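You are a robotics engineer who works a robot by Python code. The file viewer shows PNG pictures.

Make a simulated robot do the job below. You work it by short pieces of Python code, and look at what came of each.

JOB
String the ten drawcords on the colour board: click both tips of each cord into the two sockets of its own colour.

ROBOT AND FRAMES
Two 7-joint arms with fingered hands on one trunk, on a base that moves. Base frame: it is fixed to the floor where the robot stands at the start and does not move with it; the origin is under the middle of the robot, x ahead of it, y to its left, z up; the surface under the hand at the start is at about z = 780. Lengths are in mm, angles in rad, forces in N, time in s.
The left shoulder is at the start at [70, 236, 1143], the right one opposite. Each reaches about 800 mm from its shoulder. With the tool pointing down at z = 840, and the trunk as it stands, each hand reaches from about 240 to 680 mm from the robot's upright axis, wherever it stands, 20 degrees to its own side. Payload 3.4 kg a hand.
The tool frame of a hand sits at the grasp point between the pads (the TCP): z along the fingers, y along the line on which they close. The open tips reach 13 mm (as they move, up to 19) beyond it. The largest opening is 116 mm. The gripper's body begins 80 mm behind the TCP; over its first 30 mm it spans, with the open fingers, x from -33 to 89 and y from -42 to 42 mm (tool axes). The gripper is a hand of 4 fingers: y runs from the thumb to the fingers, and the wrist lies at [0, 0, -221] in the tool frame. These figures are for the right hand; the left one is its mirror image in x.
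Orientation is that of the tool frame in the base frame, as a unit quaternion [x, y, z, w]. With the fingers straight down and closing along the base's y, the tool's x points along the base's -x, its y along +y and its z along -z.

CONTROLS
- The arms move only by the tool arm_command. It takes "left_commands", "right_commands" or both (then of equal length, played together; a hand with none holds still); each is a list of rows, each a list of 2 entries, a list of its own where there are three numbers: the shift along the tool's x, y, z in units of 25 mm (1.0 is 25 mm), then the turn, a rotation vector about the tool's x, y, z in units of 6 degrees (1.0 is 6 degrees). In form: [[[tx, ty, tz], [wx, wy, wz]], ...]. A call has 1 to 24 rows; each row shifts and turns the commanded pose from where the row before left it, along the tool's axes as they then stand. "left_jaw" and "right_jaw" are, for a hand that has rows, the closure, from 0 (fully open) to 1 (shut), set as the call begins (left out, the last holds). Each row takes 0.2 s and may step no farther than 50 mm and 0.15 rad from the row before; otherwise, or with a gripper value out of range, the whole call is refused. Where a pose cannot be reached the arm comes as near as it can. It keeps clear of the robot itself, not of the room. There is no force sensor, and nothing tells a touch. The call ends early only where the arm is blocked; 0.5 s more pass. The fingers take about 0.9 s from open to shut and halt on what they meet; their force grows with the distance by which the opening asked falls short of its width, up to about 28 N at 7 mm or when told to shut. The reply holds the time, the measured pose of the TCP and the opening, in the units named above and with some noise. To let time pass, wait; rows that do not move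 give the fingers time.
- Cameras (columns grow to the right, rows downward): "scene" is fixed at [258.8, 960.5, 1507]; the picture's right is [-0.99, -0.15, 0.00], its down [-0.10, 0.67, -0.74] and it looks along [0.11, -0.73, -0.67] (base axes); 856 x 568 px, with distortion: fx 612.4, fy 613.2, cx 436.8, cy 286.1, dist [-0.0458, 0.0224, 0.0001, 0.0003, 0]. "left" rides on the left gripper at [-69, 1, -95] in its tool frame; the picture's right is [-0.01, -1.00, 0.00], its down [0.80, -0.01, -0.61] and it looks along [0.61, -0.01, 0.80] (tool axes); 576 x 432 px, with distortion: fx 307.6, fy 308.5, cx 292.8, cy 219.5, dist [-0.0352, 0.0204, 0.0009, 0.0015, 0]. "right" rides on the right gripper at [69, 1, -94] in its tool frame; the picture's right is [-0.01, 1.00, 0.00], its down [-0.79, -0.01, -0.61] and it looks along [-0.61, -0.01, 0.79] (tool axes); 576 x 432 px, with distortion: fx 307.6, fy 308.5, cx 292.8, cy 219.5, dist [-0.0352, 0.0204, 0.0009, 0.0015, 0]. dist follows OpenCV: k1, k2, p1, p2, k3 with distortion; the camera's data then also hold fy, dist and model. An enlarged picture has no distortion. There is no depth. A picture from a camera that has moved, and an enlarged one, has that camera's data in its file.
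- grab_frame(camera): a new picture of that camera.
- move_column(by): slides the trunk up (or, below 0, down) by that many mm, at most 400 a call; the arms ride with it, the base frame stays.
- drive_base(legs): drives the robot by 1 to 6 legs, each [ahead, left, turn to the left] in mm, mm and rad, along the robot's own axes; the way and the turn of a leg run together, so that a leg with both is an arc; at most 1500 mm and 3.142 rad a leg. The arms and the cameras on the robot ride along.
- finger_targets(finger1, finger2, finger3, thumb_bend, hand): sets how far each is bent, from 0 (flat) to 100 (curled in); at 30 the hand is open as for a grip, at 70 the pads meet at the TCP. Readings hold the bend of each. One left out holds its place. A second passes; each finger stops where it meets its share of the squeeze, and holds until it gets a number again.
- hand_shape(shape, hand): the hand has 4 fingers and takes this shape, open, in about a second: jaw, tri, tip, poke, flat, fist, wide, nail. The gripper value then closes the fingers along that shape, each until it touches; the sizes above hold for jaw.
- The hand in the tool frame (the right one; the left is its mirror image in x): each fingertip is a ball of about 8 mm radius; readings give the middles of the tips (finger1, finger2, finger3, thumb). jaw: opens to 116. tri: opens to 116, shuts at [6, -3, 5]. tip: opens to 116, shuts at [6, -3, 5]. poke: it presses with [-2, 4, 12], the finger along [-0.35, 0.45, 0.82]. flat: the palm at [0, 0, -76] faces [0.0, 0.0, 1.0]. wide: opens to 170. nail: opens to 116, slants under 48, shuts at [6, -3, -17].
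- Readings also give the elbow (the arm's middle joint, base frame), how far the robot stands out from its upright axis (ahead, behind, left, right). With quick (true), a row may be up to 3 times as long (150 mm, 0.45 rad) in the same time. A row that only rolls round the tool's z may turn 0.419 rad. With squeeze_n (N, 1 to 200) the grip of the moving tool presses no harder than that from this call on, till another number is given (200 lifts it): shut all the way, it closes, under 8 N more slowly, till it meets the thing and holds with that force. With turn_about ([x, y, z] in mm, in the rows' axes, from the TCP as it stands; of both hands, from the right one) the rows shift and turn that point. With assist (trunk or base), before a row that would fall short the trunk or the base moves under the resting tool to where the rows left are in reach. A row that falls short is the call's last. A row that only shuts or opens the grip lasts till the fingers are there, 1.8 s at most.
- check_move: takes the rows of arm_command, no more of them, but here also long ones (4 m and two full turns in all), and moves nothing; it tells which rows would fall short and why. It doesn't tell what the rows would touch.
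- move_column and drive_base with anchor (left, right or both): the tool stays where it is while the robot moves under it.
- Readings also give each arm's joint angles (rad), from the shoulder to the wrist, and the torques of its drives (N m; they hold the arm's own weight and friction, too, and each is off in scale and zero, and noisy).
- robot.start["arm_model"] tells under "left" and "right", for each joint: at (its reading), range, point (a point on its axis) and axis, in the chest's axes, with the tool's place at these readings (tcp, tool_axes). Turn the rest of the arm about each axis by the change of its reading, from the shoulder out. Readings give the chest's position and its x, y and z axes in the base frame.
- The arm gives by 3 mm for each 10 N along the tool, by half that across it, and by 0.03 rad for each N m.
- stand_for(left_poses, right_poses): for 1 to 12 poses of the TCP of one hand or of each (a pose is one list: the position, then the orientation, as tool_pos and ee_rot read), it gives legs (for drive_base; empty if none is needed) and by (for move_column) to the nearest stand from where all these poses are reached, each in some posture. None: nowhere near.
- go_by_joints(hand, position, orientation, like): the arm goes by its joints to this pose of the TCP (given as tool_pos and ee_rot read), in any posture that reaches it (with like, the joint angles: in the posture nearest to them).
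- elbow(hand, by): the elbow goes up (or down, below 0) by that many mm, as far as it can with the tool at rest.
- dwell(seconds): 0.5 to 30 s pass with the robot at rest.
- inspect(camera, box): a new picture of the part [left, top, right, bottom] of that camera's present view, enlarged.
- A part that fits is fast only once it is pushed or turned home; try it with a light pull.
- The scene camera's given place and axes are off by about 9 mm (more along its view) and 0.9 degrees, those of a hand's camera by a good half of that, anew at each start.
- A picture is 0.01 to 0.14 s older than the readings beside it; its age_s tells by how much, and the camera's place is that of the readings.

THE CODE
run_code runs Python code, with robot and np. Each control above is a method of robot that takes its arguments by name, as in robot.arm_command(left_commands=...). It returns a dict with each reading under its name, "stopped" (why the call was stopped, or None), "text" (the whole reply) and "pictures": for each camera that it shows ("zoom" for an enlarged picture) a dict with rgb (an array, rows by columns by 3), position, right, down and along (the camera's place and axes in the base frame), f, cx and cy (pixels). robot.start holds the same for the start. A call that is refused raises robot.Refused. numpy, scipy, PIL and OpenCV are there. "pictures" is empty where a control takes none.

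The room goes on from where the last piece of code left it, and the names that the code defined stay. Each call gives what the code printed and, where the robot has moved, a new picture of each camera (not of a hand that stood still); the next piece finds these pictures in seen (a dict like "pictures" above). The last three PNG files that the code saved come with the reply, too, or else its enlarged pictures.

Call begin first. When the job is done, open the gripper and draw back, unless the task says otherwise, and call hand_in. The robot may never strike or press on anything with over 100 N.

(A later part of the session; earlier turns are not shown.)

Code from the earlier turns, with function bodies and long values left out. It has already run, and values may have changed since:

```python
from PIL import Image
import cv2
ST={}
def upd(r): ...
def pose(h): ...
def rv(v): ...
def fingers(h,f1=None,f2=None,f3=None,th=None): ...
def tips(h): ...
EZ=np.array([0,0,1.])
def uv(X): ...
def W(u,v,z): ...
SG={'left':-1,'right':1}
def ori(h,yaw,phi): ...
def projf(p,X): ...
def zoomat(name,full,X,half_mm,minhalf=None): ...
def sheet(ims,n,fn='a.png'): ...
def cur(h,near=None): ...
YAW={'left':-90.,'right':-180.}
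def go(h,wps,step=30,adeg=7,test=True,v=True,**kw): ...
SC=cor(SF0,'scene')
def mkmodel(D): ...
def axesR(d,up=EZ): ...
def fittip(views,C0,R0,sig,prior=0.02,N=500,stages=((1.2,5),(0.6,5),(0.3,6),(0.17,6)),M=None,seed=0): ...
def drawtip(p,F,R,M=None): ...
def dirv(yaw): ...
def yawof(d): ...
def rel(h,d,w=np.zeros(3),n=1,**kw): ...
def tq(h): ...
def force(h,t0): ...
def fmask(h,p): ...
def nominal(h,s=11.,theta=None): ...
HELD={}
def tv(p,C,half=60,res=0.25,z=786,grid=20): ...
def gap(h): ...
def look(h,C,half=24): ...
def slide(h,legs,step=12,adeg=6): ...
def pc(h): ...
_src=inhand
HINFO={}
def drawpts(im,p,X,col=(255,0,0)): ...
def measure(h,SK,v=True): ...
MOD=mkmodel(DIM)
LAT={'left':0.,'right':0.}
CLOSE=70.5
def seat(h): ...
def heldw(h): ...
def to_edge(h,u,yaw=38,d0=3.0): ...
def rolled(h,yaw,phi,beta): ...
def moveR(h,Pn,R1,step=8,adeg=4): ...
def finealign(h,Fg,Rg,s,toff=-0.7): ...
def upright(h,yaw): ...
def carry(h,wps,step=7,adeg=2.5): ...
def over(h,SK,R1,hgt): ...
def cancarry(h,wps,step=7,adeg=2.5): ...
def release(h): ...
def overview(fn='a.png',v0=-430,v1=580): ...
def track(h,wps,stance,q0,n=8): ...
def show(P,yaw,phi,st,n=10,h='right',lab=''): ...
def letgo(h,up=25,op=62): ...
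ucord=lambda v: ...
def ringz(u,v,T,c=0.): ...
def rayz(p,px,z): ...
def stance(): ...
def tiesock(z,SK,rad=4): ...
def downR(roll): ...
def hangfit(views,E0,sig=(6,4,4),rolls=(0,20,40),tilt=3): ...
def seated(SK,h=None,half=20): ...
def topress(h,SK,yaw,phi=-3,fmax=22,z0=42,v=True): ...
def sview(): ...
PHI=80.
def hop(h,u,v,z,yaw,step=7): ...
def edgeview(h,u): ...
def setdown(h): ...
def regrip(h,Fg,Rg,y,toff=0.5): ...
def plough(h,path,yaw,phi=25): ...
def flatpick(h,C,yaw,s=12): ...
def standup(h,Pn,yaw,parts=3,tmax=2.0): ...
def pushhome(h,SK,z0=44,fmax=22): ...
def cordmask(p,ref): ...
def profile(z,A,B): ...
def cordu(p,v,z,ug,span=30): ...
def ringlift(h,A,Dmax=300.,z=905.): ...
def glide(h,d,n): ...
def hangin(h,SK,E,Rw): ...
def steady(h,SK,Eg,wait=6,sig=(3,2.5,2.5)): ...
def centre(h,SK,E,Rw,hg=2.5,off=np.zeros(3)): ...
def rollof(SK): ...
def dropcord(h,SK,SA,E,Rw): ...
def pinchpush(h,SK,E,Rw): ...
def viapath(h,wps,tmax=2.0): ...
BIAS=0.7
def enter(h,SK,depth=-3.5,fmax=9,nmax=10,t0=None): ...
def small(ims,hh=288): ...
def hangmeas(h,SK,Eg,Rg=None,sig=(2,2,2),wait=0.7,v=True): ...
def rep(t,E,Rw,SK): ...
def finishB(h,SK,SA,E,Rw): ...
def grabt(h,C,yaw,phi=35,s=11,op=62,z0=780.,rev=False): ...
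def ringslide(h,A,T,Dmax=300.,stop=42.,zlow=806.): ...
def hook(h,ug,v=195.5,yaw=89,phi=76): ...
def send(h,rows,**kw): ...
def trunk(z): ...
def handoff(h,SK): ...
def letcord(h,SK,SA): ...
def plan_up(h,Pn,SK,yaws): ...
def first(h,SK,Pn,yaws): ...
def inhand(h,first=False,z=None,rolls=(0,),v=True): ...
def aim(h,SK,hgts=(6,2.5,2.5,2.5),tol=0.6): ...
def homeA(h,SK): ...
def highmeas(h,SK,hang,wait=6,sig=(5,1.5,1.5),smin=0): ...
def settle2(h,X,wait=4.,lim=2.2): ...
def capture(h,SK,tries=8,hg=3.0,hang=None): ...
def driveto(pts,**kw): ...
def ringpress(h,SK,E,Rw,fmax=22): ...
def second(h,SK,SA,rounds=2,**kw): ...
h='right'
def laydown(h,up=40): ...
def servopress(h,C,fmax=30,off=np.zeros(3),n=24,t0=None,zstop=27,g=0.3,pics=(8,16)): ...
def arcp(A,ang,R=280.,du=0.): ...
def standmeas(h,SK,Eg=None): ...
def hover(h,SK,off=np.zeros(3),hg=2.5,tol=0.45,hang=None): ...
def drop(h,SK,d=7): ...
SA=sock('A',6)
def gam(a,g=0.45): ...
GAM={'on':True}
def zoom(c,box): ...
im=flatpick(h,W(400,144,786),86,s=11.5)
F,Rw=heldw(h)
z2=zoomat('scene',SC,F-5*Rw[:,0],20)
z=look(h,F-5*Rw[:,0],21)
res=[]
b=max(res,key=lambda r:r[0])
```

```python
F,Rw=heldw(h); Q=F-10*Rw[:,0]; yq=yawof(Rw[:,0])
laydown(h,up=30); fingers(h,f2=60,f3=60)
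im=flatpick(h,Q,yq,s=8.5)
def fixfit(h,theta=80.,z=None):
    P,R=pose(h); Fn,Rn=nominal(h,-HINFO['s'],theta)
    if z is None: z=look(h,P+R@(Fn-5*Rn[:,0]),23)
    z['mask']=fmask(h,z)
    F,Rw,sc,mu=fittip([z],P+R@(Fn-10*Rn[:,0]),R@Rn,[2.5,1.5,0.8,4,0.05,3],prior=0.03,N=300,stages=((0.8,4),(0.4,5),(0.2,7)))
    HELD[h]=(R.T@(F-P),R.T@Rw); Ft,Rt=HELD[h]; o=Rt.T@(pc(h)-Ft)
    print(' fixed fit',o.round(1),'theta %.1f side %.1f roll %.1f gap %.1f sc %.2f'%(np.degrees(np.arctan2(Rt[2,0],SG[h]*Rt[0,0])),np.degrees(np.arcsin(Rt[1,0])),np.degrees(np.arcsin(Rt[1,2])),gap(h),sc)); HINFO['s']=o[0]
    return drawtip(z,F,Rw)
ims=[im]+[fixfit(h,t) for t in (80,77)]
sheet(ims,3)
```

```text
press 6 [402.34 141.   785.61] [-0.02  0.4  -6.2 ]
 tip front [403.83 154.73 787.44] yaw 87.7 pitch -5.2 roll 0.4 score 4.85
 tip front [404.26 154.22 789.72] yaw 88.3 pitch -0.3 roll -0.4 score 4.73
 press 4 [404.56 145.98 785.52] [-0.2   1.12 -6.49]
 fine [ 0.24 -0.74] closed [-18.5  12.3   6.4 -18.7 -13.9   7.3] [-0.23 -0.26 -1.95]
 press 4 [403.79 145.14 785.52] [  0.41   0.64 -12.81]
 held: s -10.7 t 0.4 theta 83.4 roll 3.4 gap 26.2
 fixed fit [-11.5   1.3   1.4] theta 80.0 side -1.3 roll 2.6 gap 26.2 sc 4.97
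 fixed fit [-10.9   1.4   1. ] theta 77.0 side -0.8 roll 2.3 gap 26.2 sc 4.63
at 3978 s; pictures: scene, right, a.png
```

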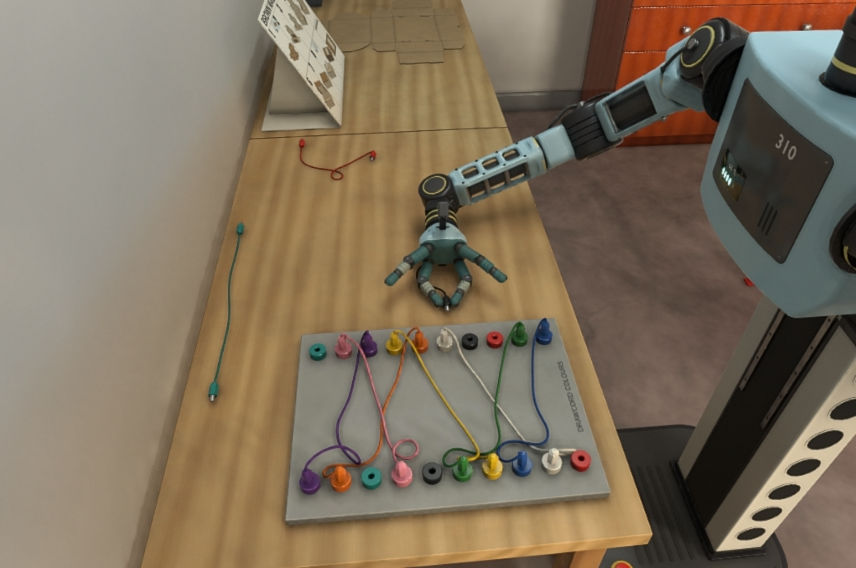

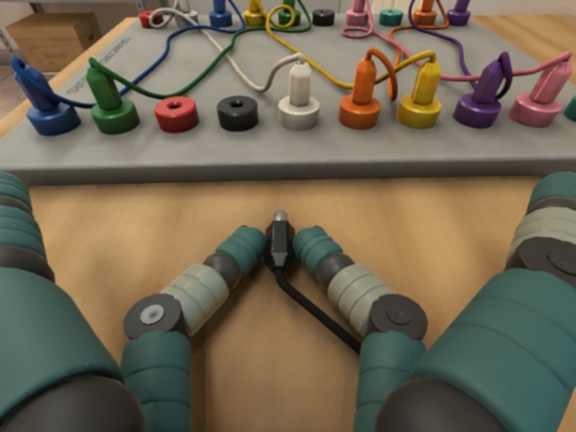

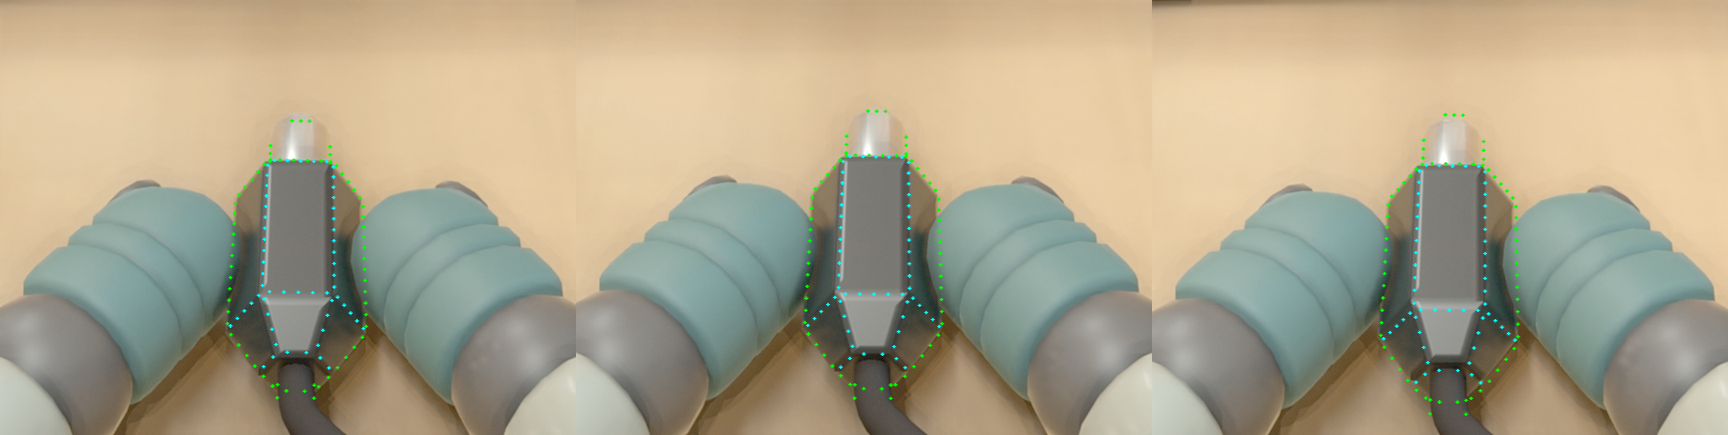

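```python
_src0=_src
def _srcfix(h,first=False,z=None,rolls=(0,),v=True):
    P,R=pose(h); Fn,Rn=nominal(h,-HINFO['s'],80.); Fn=Fn-HINFO.get('t0',0.3)*Rn[:,2]*np.sign(Rn[0,2]*SG[h])
    if z is None: z=look(h,P+R@(Fn-5*Rn[:,0]),23)
    z['mask']=fmask(h,z)
    F,Rw,sc,mu=fittip([z],P+R@(Fn-10*Rn[:,0]),R@Rn,[2.0,1.5,0.03,5,0.05,3],prior=0.03,N=300,stages=((0.8,4),(0.4,5),(0.2,7)))
    HELD[h]=(R.T@(F-P),R.T@Rw); return F,Rw,drawtip(z,F,Rw)
_src=_srcfix
F,Rw,im0=inhand(h)
Pn=W(392,122,814)
via,yw=plan_up(h,Pn,SA,(45,135,165))
im=viapath(h,[(Pn,ori(h,*v_)) for v_ in via]+[(Pn,lambda:upright(h,yw))],tmax=3.5); YAW[h]=yw
Rup=upright(h,yw); Pu=Pn+(848-Pn[2])*EZ; Po=over(h,SA,Rup,12); Pm=Po.copy(); Pm[2]=max(848,Po[2])
carry(h,[(Pu,Rup),(Pm,Rup),(Po,Rup)],step=7,adeg=2)
e,im1=aim(h,SA)
z2=zoomat('scene',SC,SA+10*EZ,20)['rgb']
sheet([im0,im1,cv2.resize(z2[184:384,328:528],(432,432),interpolation=cv2.INTER_CUBIC)],3)
```

```text
held: s -10.1 t -0.1 theta 80.0 roll 2.8 gap 26.2
 way [(45, 20)] 45
 at [392.32 122.39 814.1 ] q [ 0.86  0.9  -1.12  1.94  1.09 -1.25  1.72] gap 26.2
 held: s -10.0 t -0.1 theta 80.0 roll -2.8 gap 26.2
 at [390.79 122.71 815.43] q [ 1.07  0.52 -1.25  1.49  1.15 -1.76  1.69] gap 26.2
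 held: s -10.0 t -0.1 theta 80.0 roll -3.5 gap 26.2
 at [378.54 248.57 839.33] q [ 1.14  0.16 -1.28  1.32  1.13 -1.83  1.87] gap 26.2
 pin-hole [ 1.5   1.11 11.39] axis [0.01 0.  ] t -0.1 s -9.9 gap 26.2
 pin-hole [-0.01  0.37  5.99] axis [-0.  0.] t -0.1 s -9.9 gap 26.2
 pin-hole [-0.4   0.45  2.47] axis [-0.01  0.01] t -0.1 s -10.3 gap 26.2
 pin-hole [0.18 0.39 2.28] axis [-0.01  0.01] t -0.1 s -10.3 gap 26.2
at 3997 s; pictures: scene, right, a.png
```

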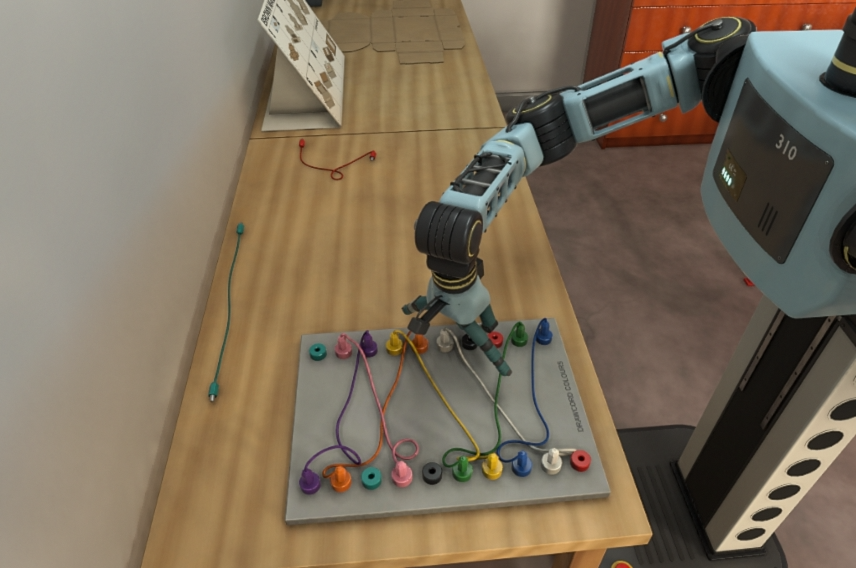

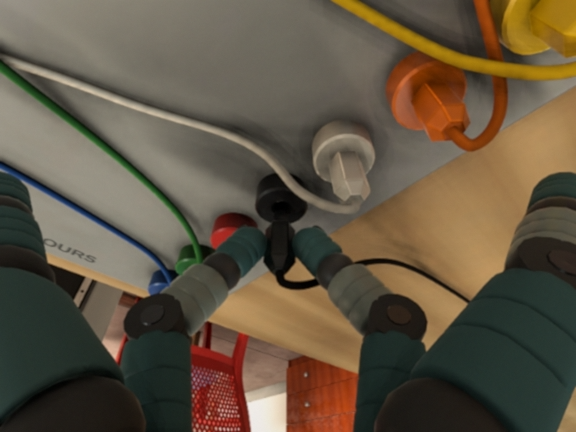

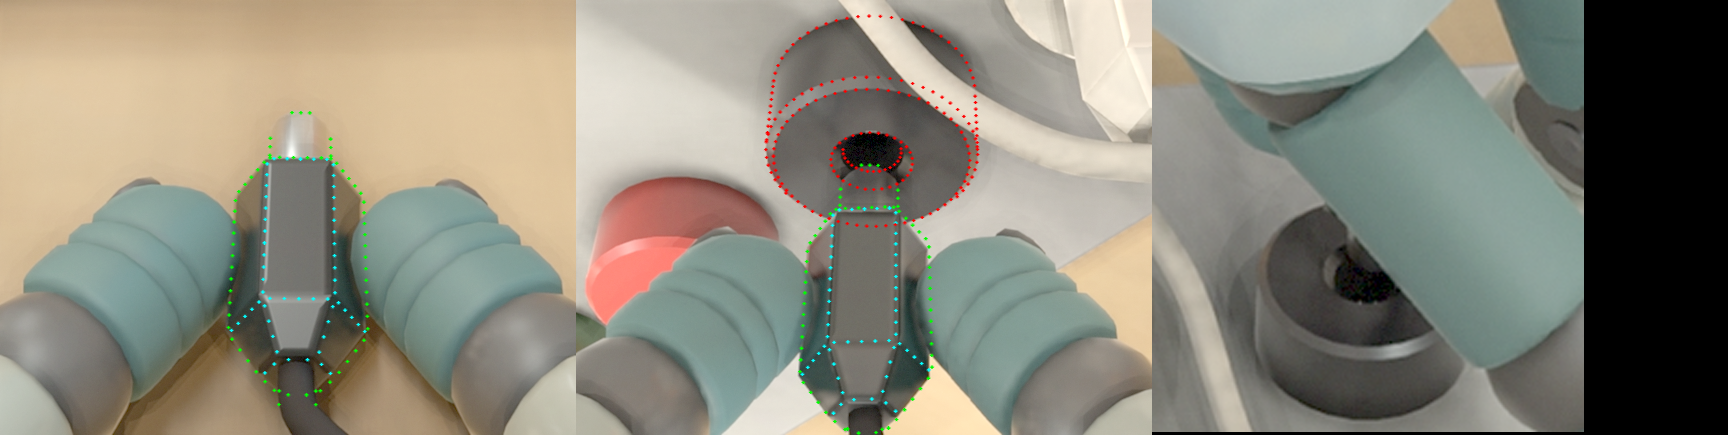

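```python
t0=tq(h); ims=[]; a=dirv(YAW[h]); bias=BIAS*a+0.9*EZ
for k in range(4):
    upd(robot.move_column(by=-1.3)); f=force(h,t0); E,C,ax,im=measure(h,SA,v=False); ims.append(im)
    print(uv(E-C-bias),f,'s %.1f roll %.1f gap %.1f'%(HINFO['s'],HINFO['roll'],gap(h)))
    if -f[2]>4 or gap(h)<24: break
sheet(small(ims),4)
```

```text
[0.44 0.44 1.1 ] [-0.74  0.04 -1.35] s -10.3 roll -1.9 gap 26.2
[0.53 0.27 0.65] [ 0.28 -0.29 -1.02] s -10.2 roll 3.0 gap 26.2
[ 0.22  0.2  -0.36] [-0.44 -1.25 -3.05] s -9.9 roll 0.8 gap 26.2
[0.32 0.2  0.08] [-0.38 -1.74 -0.44] s -7.9 roll 1.4 gap 26.2
at 4000 s; pictures: scene, right, left, a.png
```

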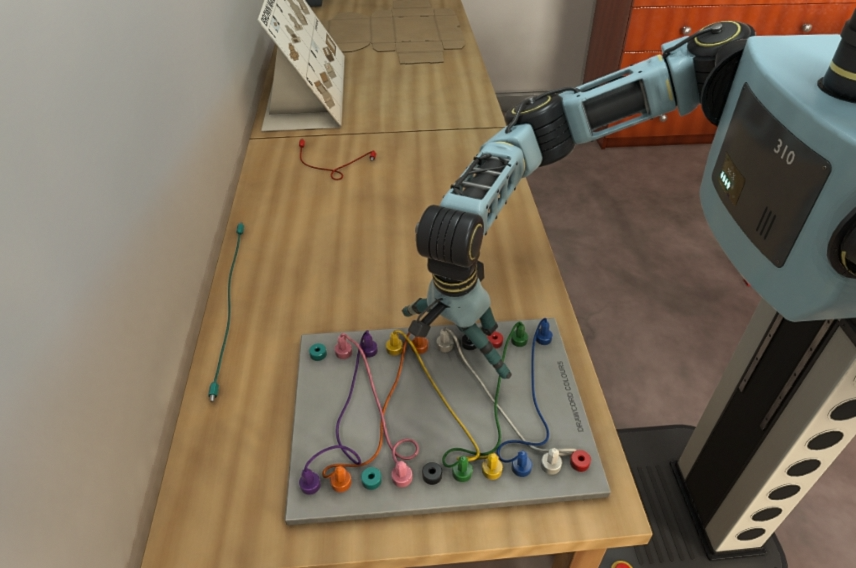

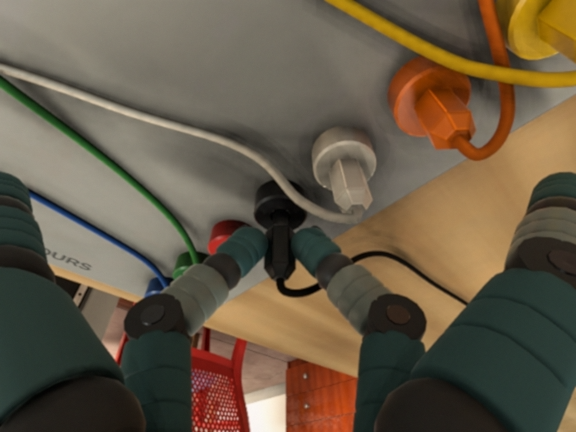

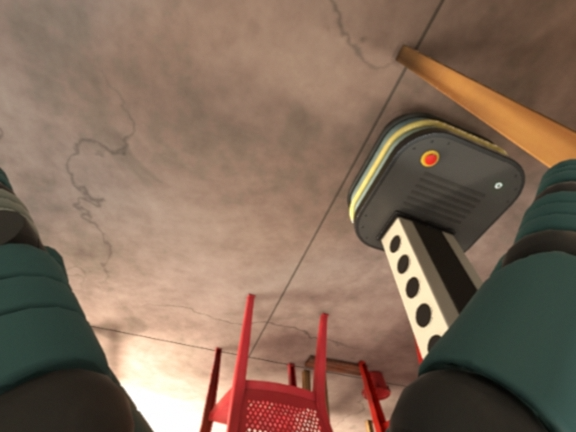

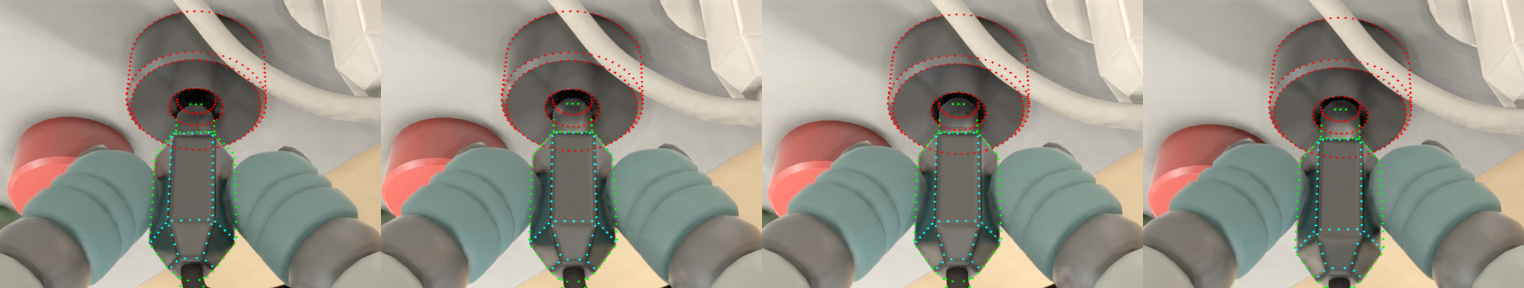

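```python
_src=_src0; ims=[]
for k in range(3):
    E,C,ax,im=measure(h,SA,v=True); ims.append(im)
z=look(h,SA+12*EZ,22)
sheet([ims[-1],cv2.resize(z['rgb'],(864,648),interpolation=cv2.INTER_CUBIC)],2)
```

```text
held: s -9.0 t 4.0 theta 93.0 roll 3.7 gap 26.2
 socket off [ 0.25 -1.89 -0.74] sc 6.12 pin end - hole [-5.3  -4.78  1.09] axis [-0.18 -0.14 -0.97]
 held: s -10.0 t 5.0 theta 92.4 roll 3.5 gap 26.2
 socket off [ 0.27 -1.89 -0.73] sc 6.11 pin end - hole [-6.08 -5.51  0.25] axis [-0.17 -0.14 -0.98]
 held: s -10.5 t 5.6 theta 92.0 roll 3.0 gap 26.2
 socket off [ 0.18 -1.97 -0.86] sc 6.05 pin end - hole [-6.35 -5.8  -0.06] axis [-0.16 -0.13 -0.98]
at 4000 s; pictures: a.png
```

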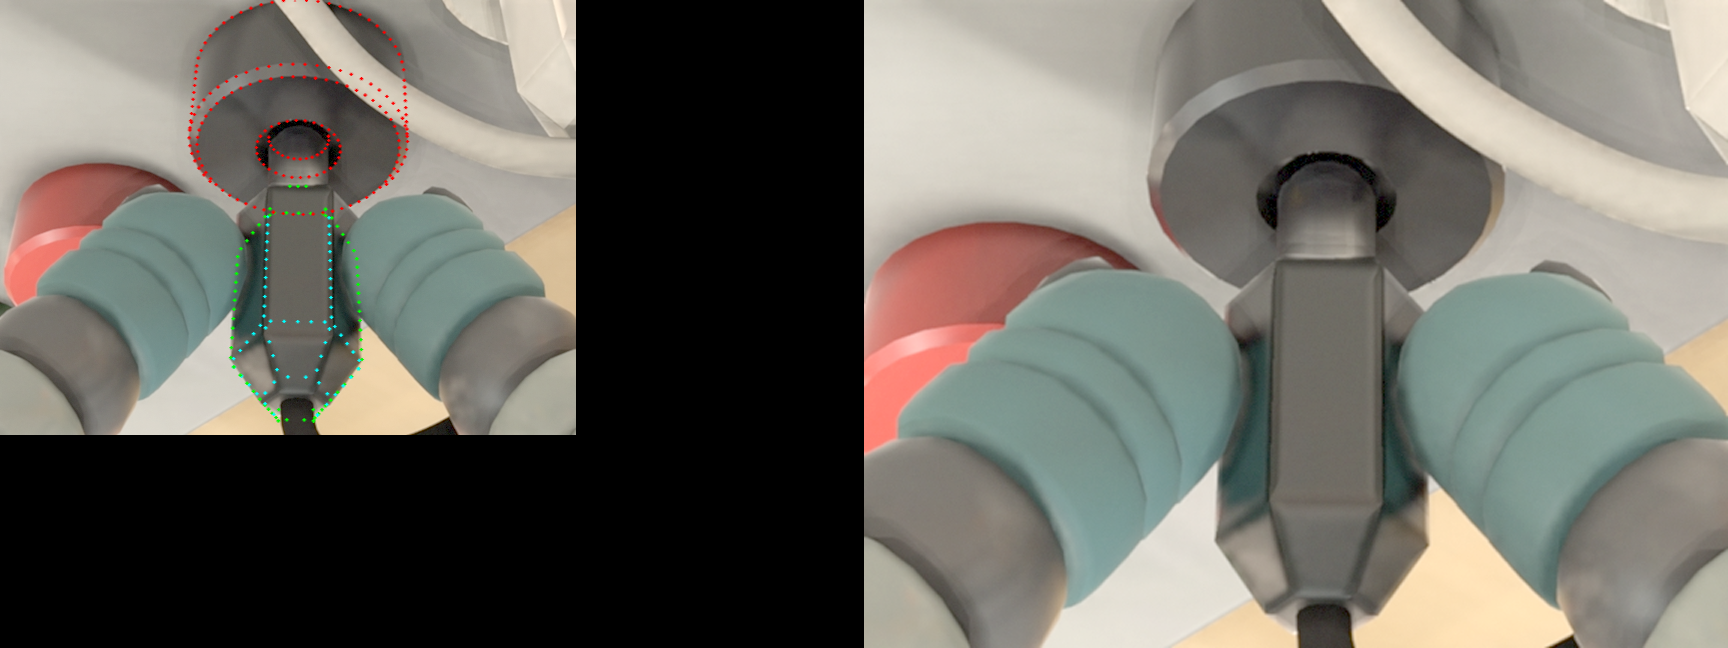

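```python
def _srcpiv(h,first=False,z=None,rolls=(0,),v=True):
    P,R=pose(h); s=min(max(-HINFO['s'],7),14)
    if z is None: Fn,Rn=nominal(h,s,80.); z=look(h,P+R@(Fn-5*Rn[:,0]),23)
    z['mask']=fmask(h,z); out=[]
    for th_ in (84,80,76,72,68):
        Fn,Rn=nominal(h,s,th_); Fn=Fn-0.3*Rn[:,2]*np.sign(Rn[0,2]*SG[h])
        out.append(fittip([z],P+R@(Fn-10*Rn[:,0]),R@Rn,[2.0,1.5,0.03,5,1.2,2],prior=0.03,N=150,stages=((0.8,3),(0.4,4),(0.2,5))))
    if VB: print([round(o[2],2) for o in out])
    F,Rw,sc,mu=max(out,key=lambda o:o[2])
    HELD[h]=(R.T@(F-P),R.T@Rw); return F,Rw,drawtip(z,F,Rw)
VB=True; _src=_srcpiv; HINFO['s']=-9
Fn,Rn=nominal(h,9,75.); HELD[h]=(Fn,Rn)
E,C,ax,im=measure(h,SA,v=True); Image.fromarray(im).save('a.png')
```

```text
[5.27, 5.49, 5.38, 5.28, 5.12]
 held: s -7.9 t 0.1 theta 79.6 roll 1.5 gap 26.2
 socket off [ 0.25 -1.91 -0.76] sc 6.31 pin end - hole [0.75 0.75 0.8 ] axis [-0.01  0.02 -1.  ]
at 4000 s; pictures: a.png
```

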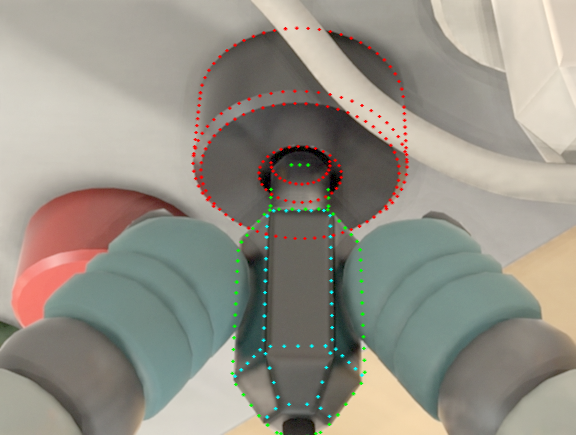

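```python
from scipy.optimize import least_squares
LM=np.array([[9.7,0,2.0],[-1,0,6.0],[-19,0,6.0],[-24,0,3.1]])
def lmrows(z,s,th_,t=0.):
    P,R=pose(h); Fn,Rn=nominal(h,s,th_); up=Rn[:,2]*np.sign(Rn[0,2]*SG[h]); Fn=Fn-(t+0.4)*up
    X=Fn+LM[:,:1]*Rn[:,0]+LM[:,2:]*up
    return projf(z,P+X@R.T)
z=look(h,SA+12*EZ,24)
for th_ in (80,76,72,68): print(th_,lmrows(z,8,th_)[:,1].round(1),np.diff(lmrows(z,8,th_)[:,1]).round(1))
im=cv2.resize(z['rgb'][100:432,180:420],None,fx=2.5,fy=2.5,interpolation=cv2.INTER_CUBIC)
for y in range(100,432,20): cv2.putText(im,str(y),(0,int((y-100)*2.5)+4),0,0.45,(255,255,0),1); cv2.line(im,(35,int((y-100)*2.5)),(60,int((y-100)*2.5)),(255,255,0),1)
Image.fromarray(im).save('a.png')
pr=z['rgb'][:,292:306].astype(float).mean((1,2)); g=np.gradient(cv2.GaussianBlur(pr[:,None],(0,0),1.0)[:,0])
print([(i,round(g[i],1)) for i in range(110,430) if abs(g[i])>1.5 and abs(g[i])>=abs(g[i-1]) and abs(g[i])>=abs(g[i+1])])
```

```text
80 [131.2 177.7 314.9 374.3] [ 46.5 137.2  59.4]
76 [124.9 177.6 322.5 381.8] [ 52.8 144.9  59.3]
72 [119.1 178.  329.7 388.5] [ 58.9 151.7  58.8]
68 [113.9 178.8 336.5 394.5] [ 64.9 157.8  58. ]
[(112, np.float64(-22.6)), (118, np.float64(9.2)), (126, np.float64(3.0)), (129, np.float64(2.2)), (146, np.float64(3.7)), (152, np.float64(3.8)), (157, np.float64(3.3)), (173, np.float64(4.1)), (177, np.float64(-24.3)), (182, np.float64(6.0)), (329, np.float64(2.6)), (380, np.float64(4.6)), (385, np.float64(-10.4)), (390, np.float64(-10.3)), (395, np.float64(1.8)), (401, np.float64(1.7)), (429, np.float64(2.8))]
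at 4000 s; pictures: a.png
```

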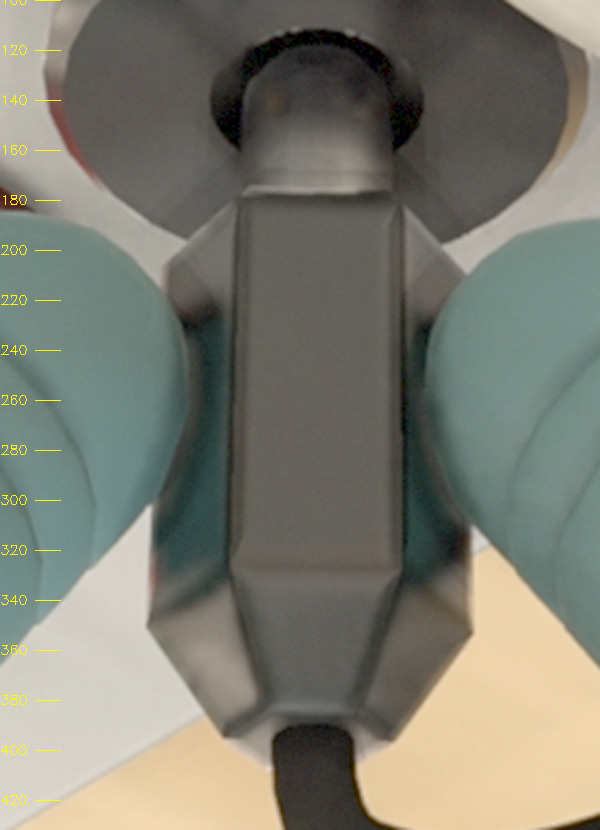

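```python
def lmfit(z,s0=8.,th0=78.):
    c=lmrows(z,s0,th0); xs=int(round(c[1:,0].mean()))
    pr=z['rgb'][:,xs-6:xs+7].astype(float).mean((1,2)); g=np.gradient(cv2.GaussianBlur(pr[:,None],(0,0),1.2)[:,0]); best=None
    P,R=pose(h)
    for s in np.arange(s0-3,s0+3,0.1):
        for th_ in np.arange(66,90,0.5):
            y=lmrows(z,s,th_)[:,1]
            if y[3]>428: continue
            gi=lambda v:np.interp(v,np.arange(len(g)),g)
            sc=-gi(y[1])+2*max(gi(y[2]),0)-gi(y[3]-3)*0.7-gi(y[3]+1.5)*0.7
            if best is None or sc>best[0]: best=(sc,s,th_,y)
    im=z['rgb'].copy()
    for y in best[3]: cv2.line(im,(xs+40,int(y)),(xs+75,int(y)),(0,255,0),1)
    return best[1],best[2],im
_tips=tips; s_,th_=8.,72.
rel(h,2.4*a,n=2); ims=[]
z=look(h,SA+13*EZ,25); s_,th_,im=lmfit(z,s_,th_); ims.append(im); print(s_,th_,force(h,t0),gap(h))
sheet(ims,3)
```

```text
5.299999999999999 67.5 [-0.65 -0.51 -0.76] 18.8
at 4001 s; pictures: scene, a.png
```

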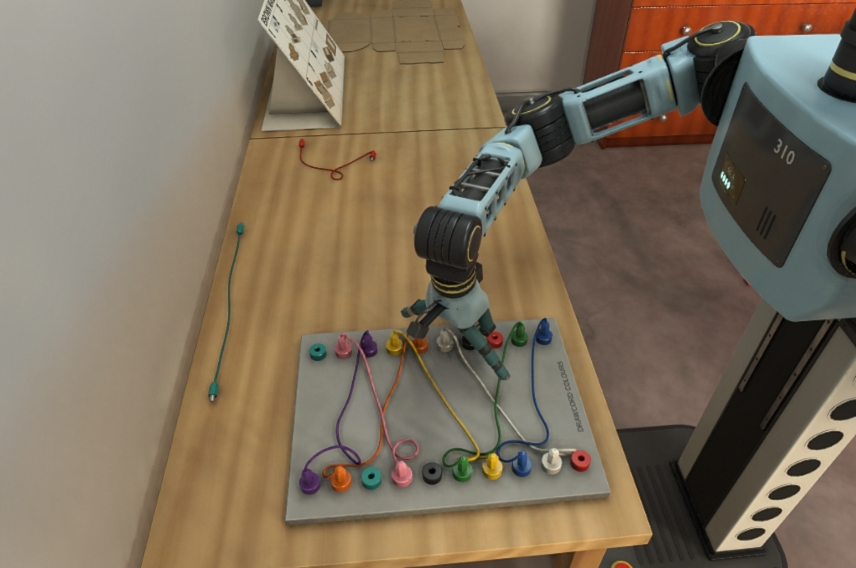

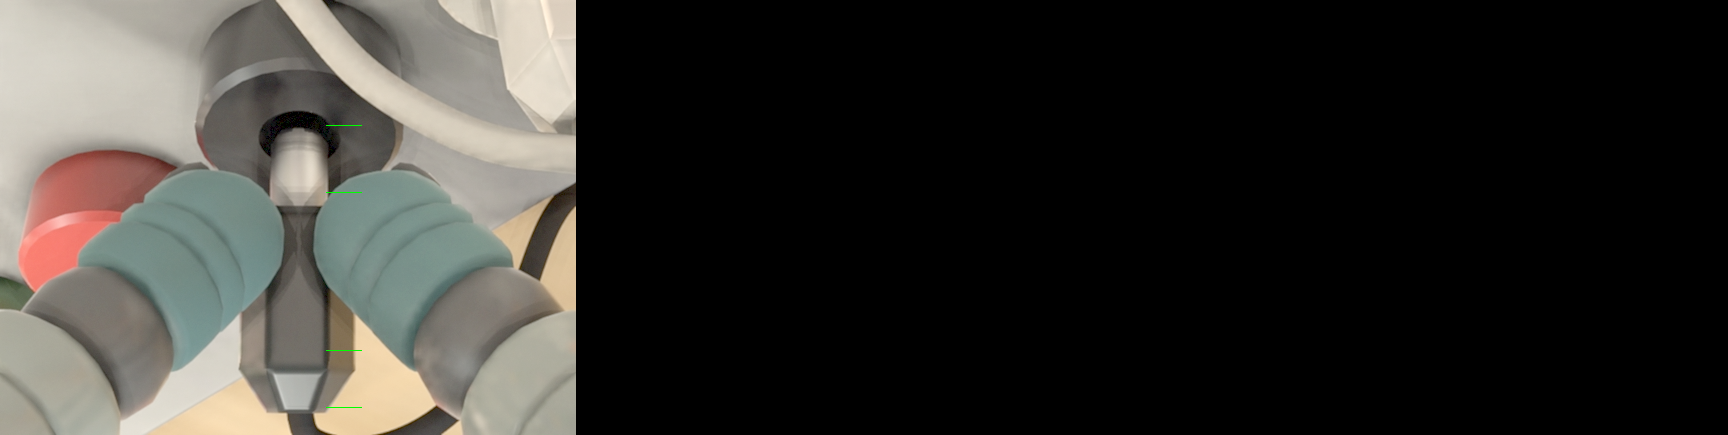

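```python
upd(robot.dwell(seconds=0.5)); print(gap(h))
z=look(h,SA+10*EZ,45); z2=zoomat('scene',SC,SA+10*EZ,30)
sheet([z['rgb'],z2['rgb']],2)
```

```text
18.5
at 4001 s; pictures: scene, a.png
```

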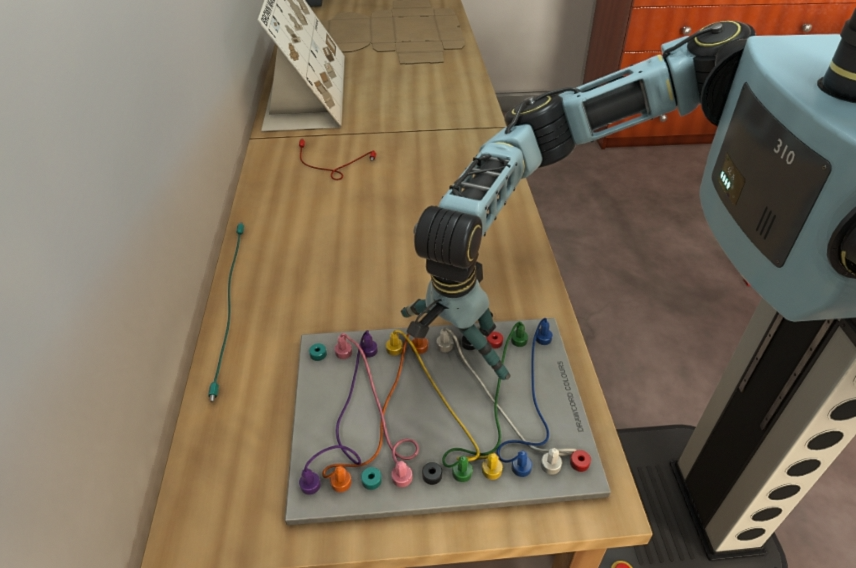

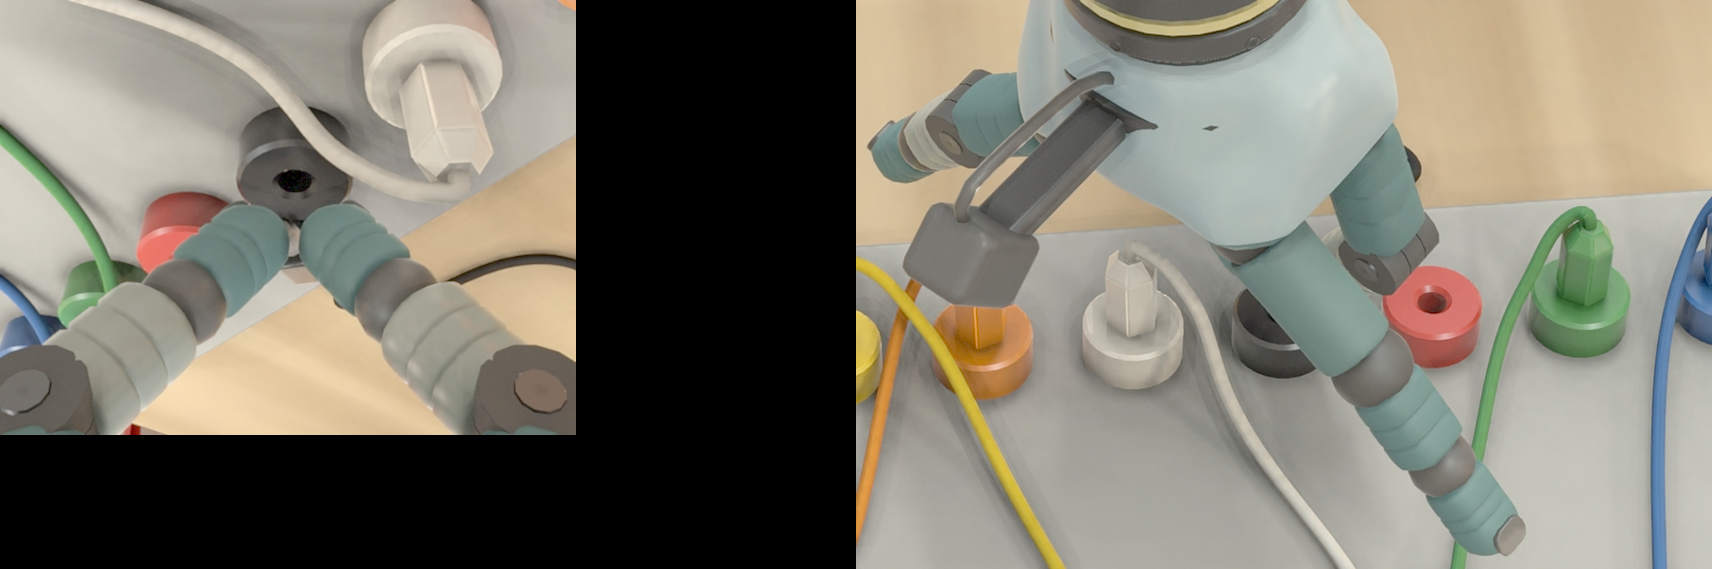

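```python
rel(h,14*EZ,n=4); i1=look(h,cur(h)[0]-10*EZ,45)['rgb']; g=gap(h)
rel(h,W(-5,-85,0)-W(0,0,0),n=12); i2=look(h,cur(h)[0]-10*EZ,45)['rgb']; print(g,gap(h))
sheet([i1,i2],2)
```

```text
18.5 18.5
at 4005 s; pictures: scene, right, a.png
```

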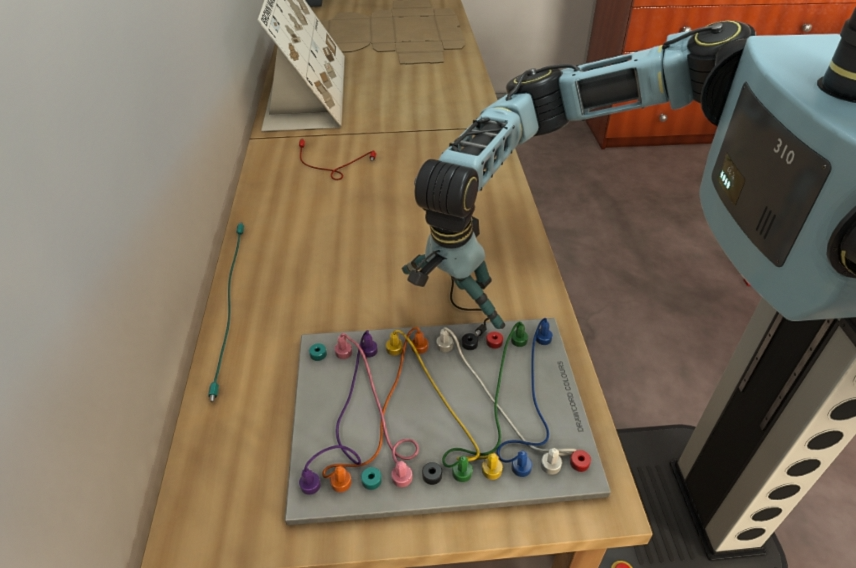

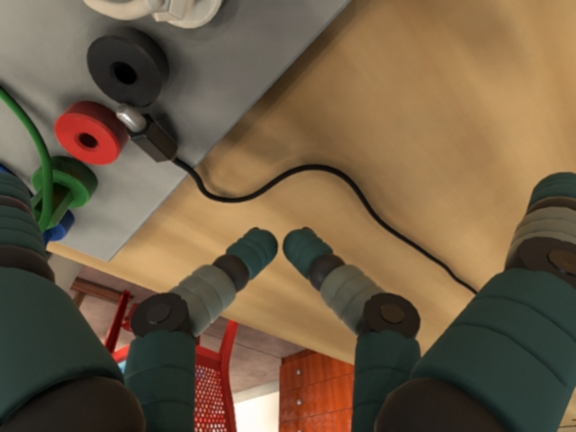

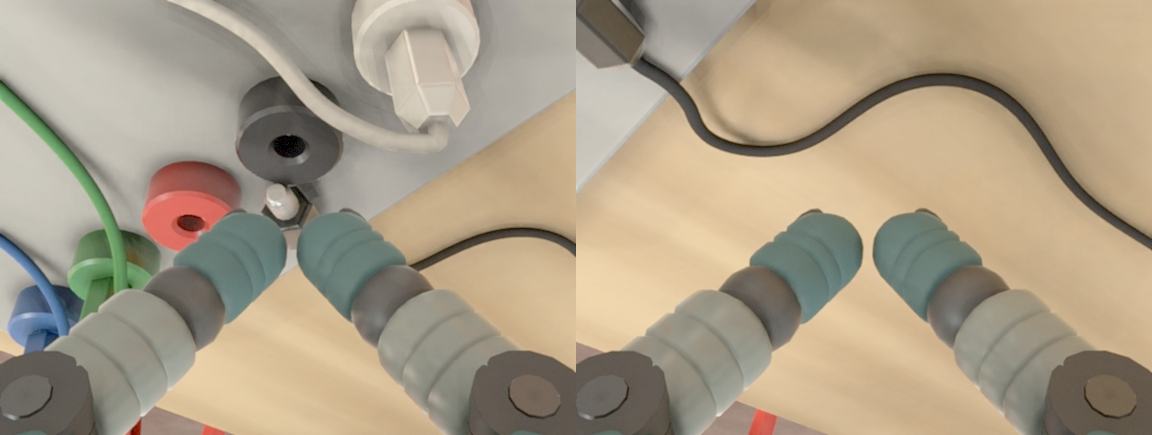

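```python
_src=_src0
print(CLOSE,BIAS,LAT,PHI,{k:v for k,v in ST.items() if 'right' in k and ('bend' in k or 'finger' in k)})
fingers(h,f2=60,f3=60)
go(h,[(W(358,195,860),80,50)])
z=look(h,W(360,222,802),45); z2=zoomat('scene',SC,W(360,222,802),25)
sheet([z['rgb'],z2['rgb']],2)
```

```text
70.5 0.7 {'left': 0.0, 'right': 0.0} 80.0 {'right_bend': [0.0, 70.0, 69.0, 2.0], 'right_fingertips': [[19.1, 92.2, -12.1], [-19.0, 9.1, 5.2], [-18.5, -9.4, 5.3], [19.5, -91.5, -11.0]]}
right pinch [355.93 194.02 858.77] err [-2.07 -0.98 -1.23] yaw 80.0 phi 49.9 q [ 0.72  1.06 -1.01  2.02  1.7  -0.83  0.8 ] elb [ 107. -172. 1042.]
at 4009 s; pictures: scene, right, a.png
```

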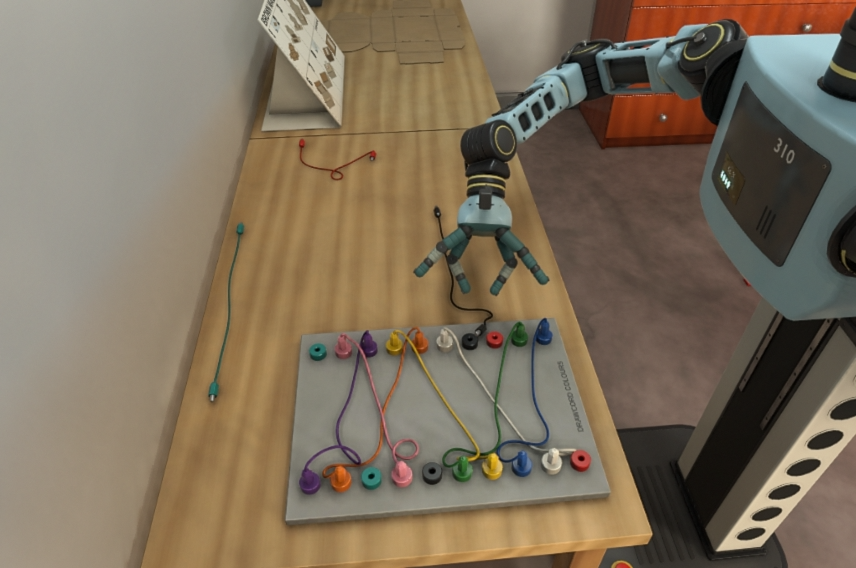

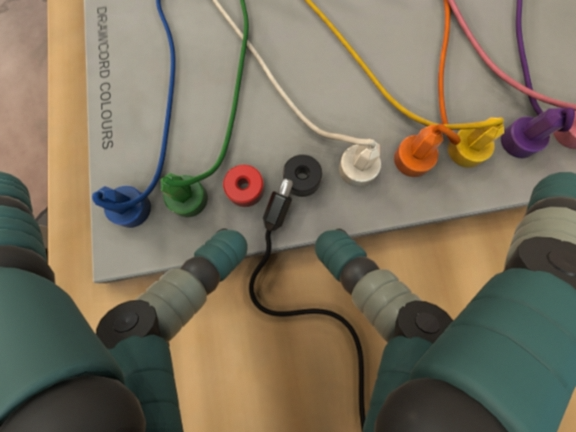

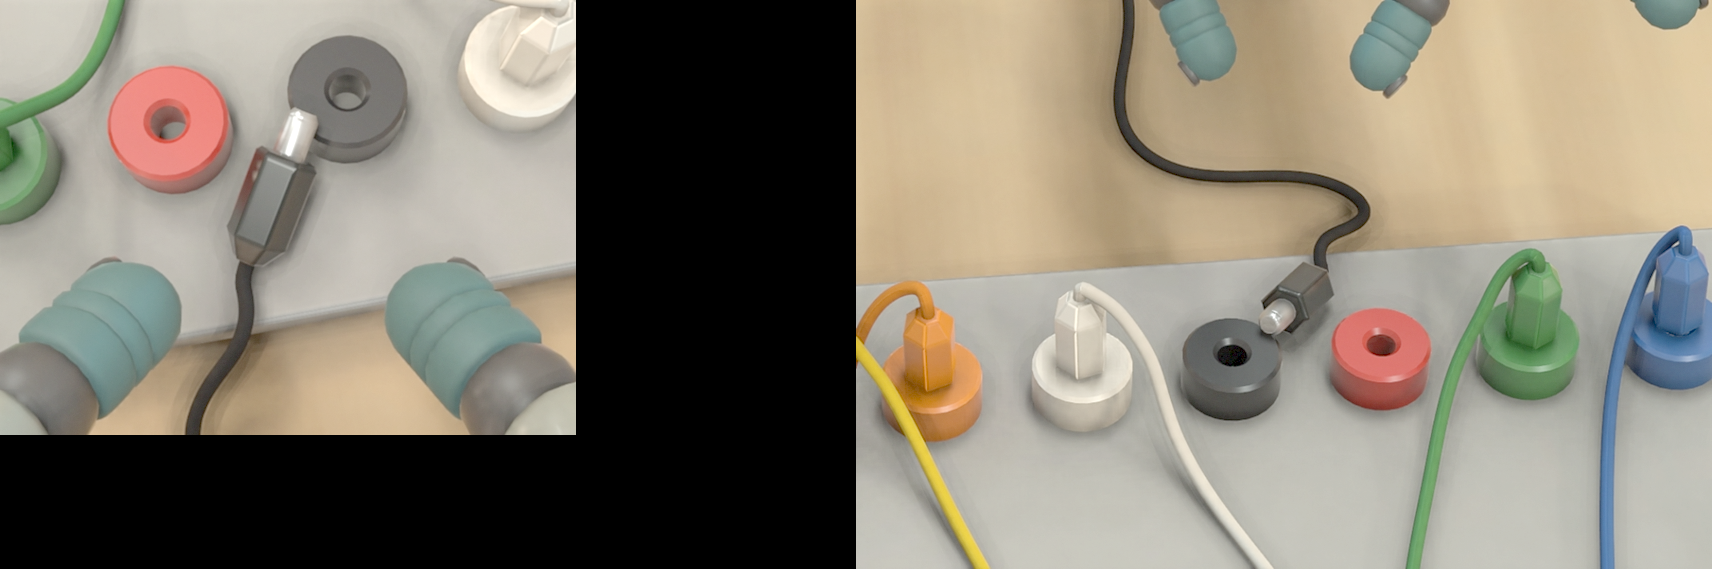

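```python
Cb=W(360,222,803); z1=tiesock(look(h,Cb,28),SA)[0]; z2=tiesock(zoomat('scene',SC,Cb,22),SA,2)[0]; res=[]
d=dirv(60)*np.cos(0.4)+EZ*np.sin(0.4)
for k,ro in enumerate((-20,0,20)):
    o=fittip([z1,z2],Cb,axesR(d)@rv([np.radians(ro),0,0]),[3,3,2,10,8,8],prior=0.01,N=300,seed=k); res.append(o)
    print(uv(o[0]),uv(o[1][:,0]),'yaw %.1f roll %.1f'%(yawof(o[1][:,0]),np.degrees(np.arctan2(o[1][2,1],o[1][2,2]))),'%.2f'%o[2])
F2,R2,sc,mu=max(res,key=lambda o:o[2])
sheet([drawtip(z1,F2,R2),drawtip(z2,F2,R2)],2)
```

```text
[362.16 235.23 806.62] [0.51 0.78 0.36] yaw 57.0 roll 0.0 5.16
[362.15 235.22 806.57] [0.51 0.78 0.36] yaw 57.0 roll 0.1 5.19
[362.14 235.22 806.58] [0.51 0.78 0.36] yaw 57.0 roll 0.1 5.14
at 4009 s; pictures: a.png
```

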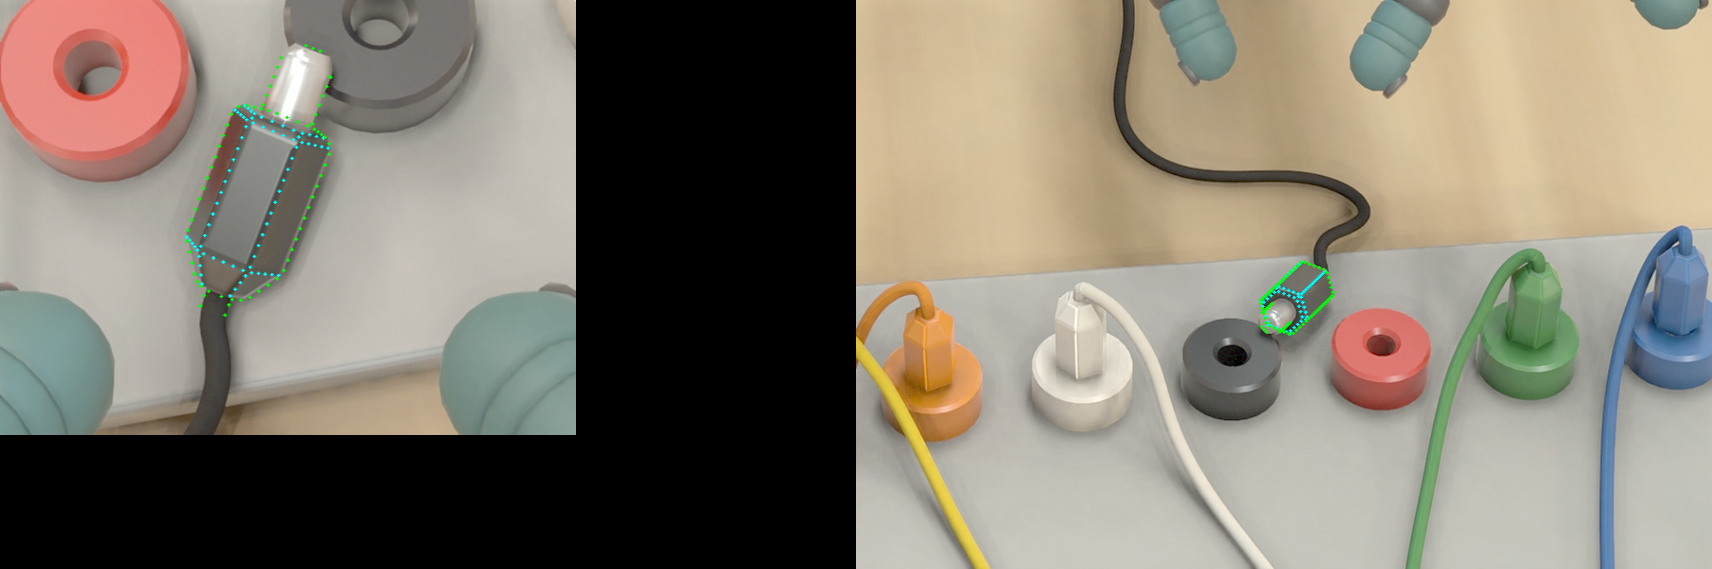

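```python
z1=look(h,W(345,190,790),40); z2=zoomat('scene',SC,W(345,190,790),30)
def mark(z,pts):
    return drawpts(z['rgb'].copy(),z,pts)
sheet([tv(z1,W(345,190,790),40,z=792,res=0.16,grid=10),tv(z2,W(345,190,790),40,z=792,res=0.16,grid=10)],2)
```

```text
at 4009 s; pictures: a.png
```

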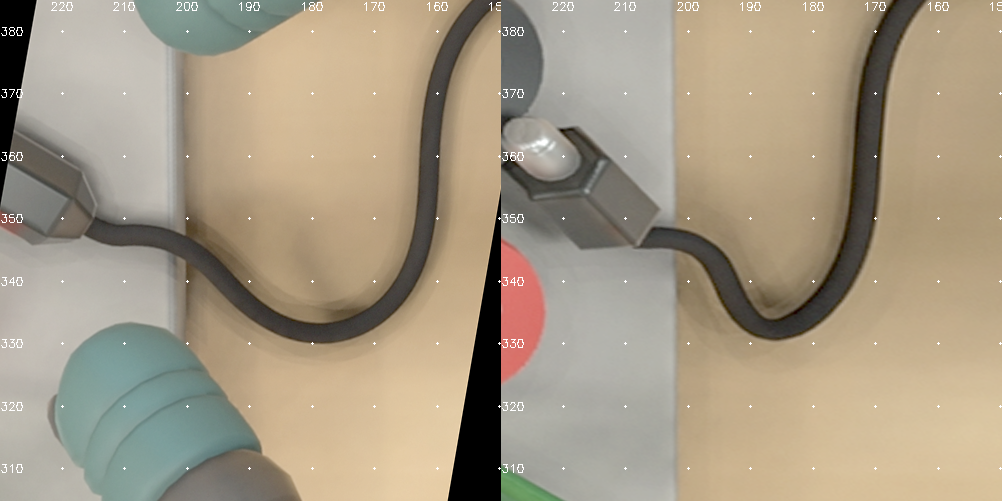

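```python
GAM['on']=False
ims=hook(h,340); sheet(ims,3)
```

```text
cord at u 337.5 contrast 71
 press 6 [339.35 187.64 785.68] [ 2.31  1.72 -8.95]
 at [340.93 191.53 787.78] [ 1.95  2.04 -0.36]
 closed 0 [-19.4   8.5   4.6 -19.3  -8.3   4. ]
 gap 16.9
 gap 16.9
at 4024 s; pictures: scene, right, a.png
```

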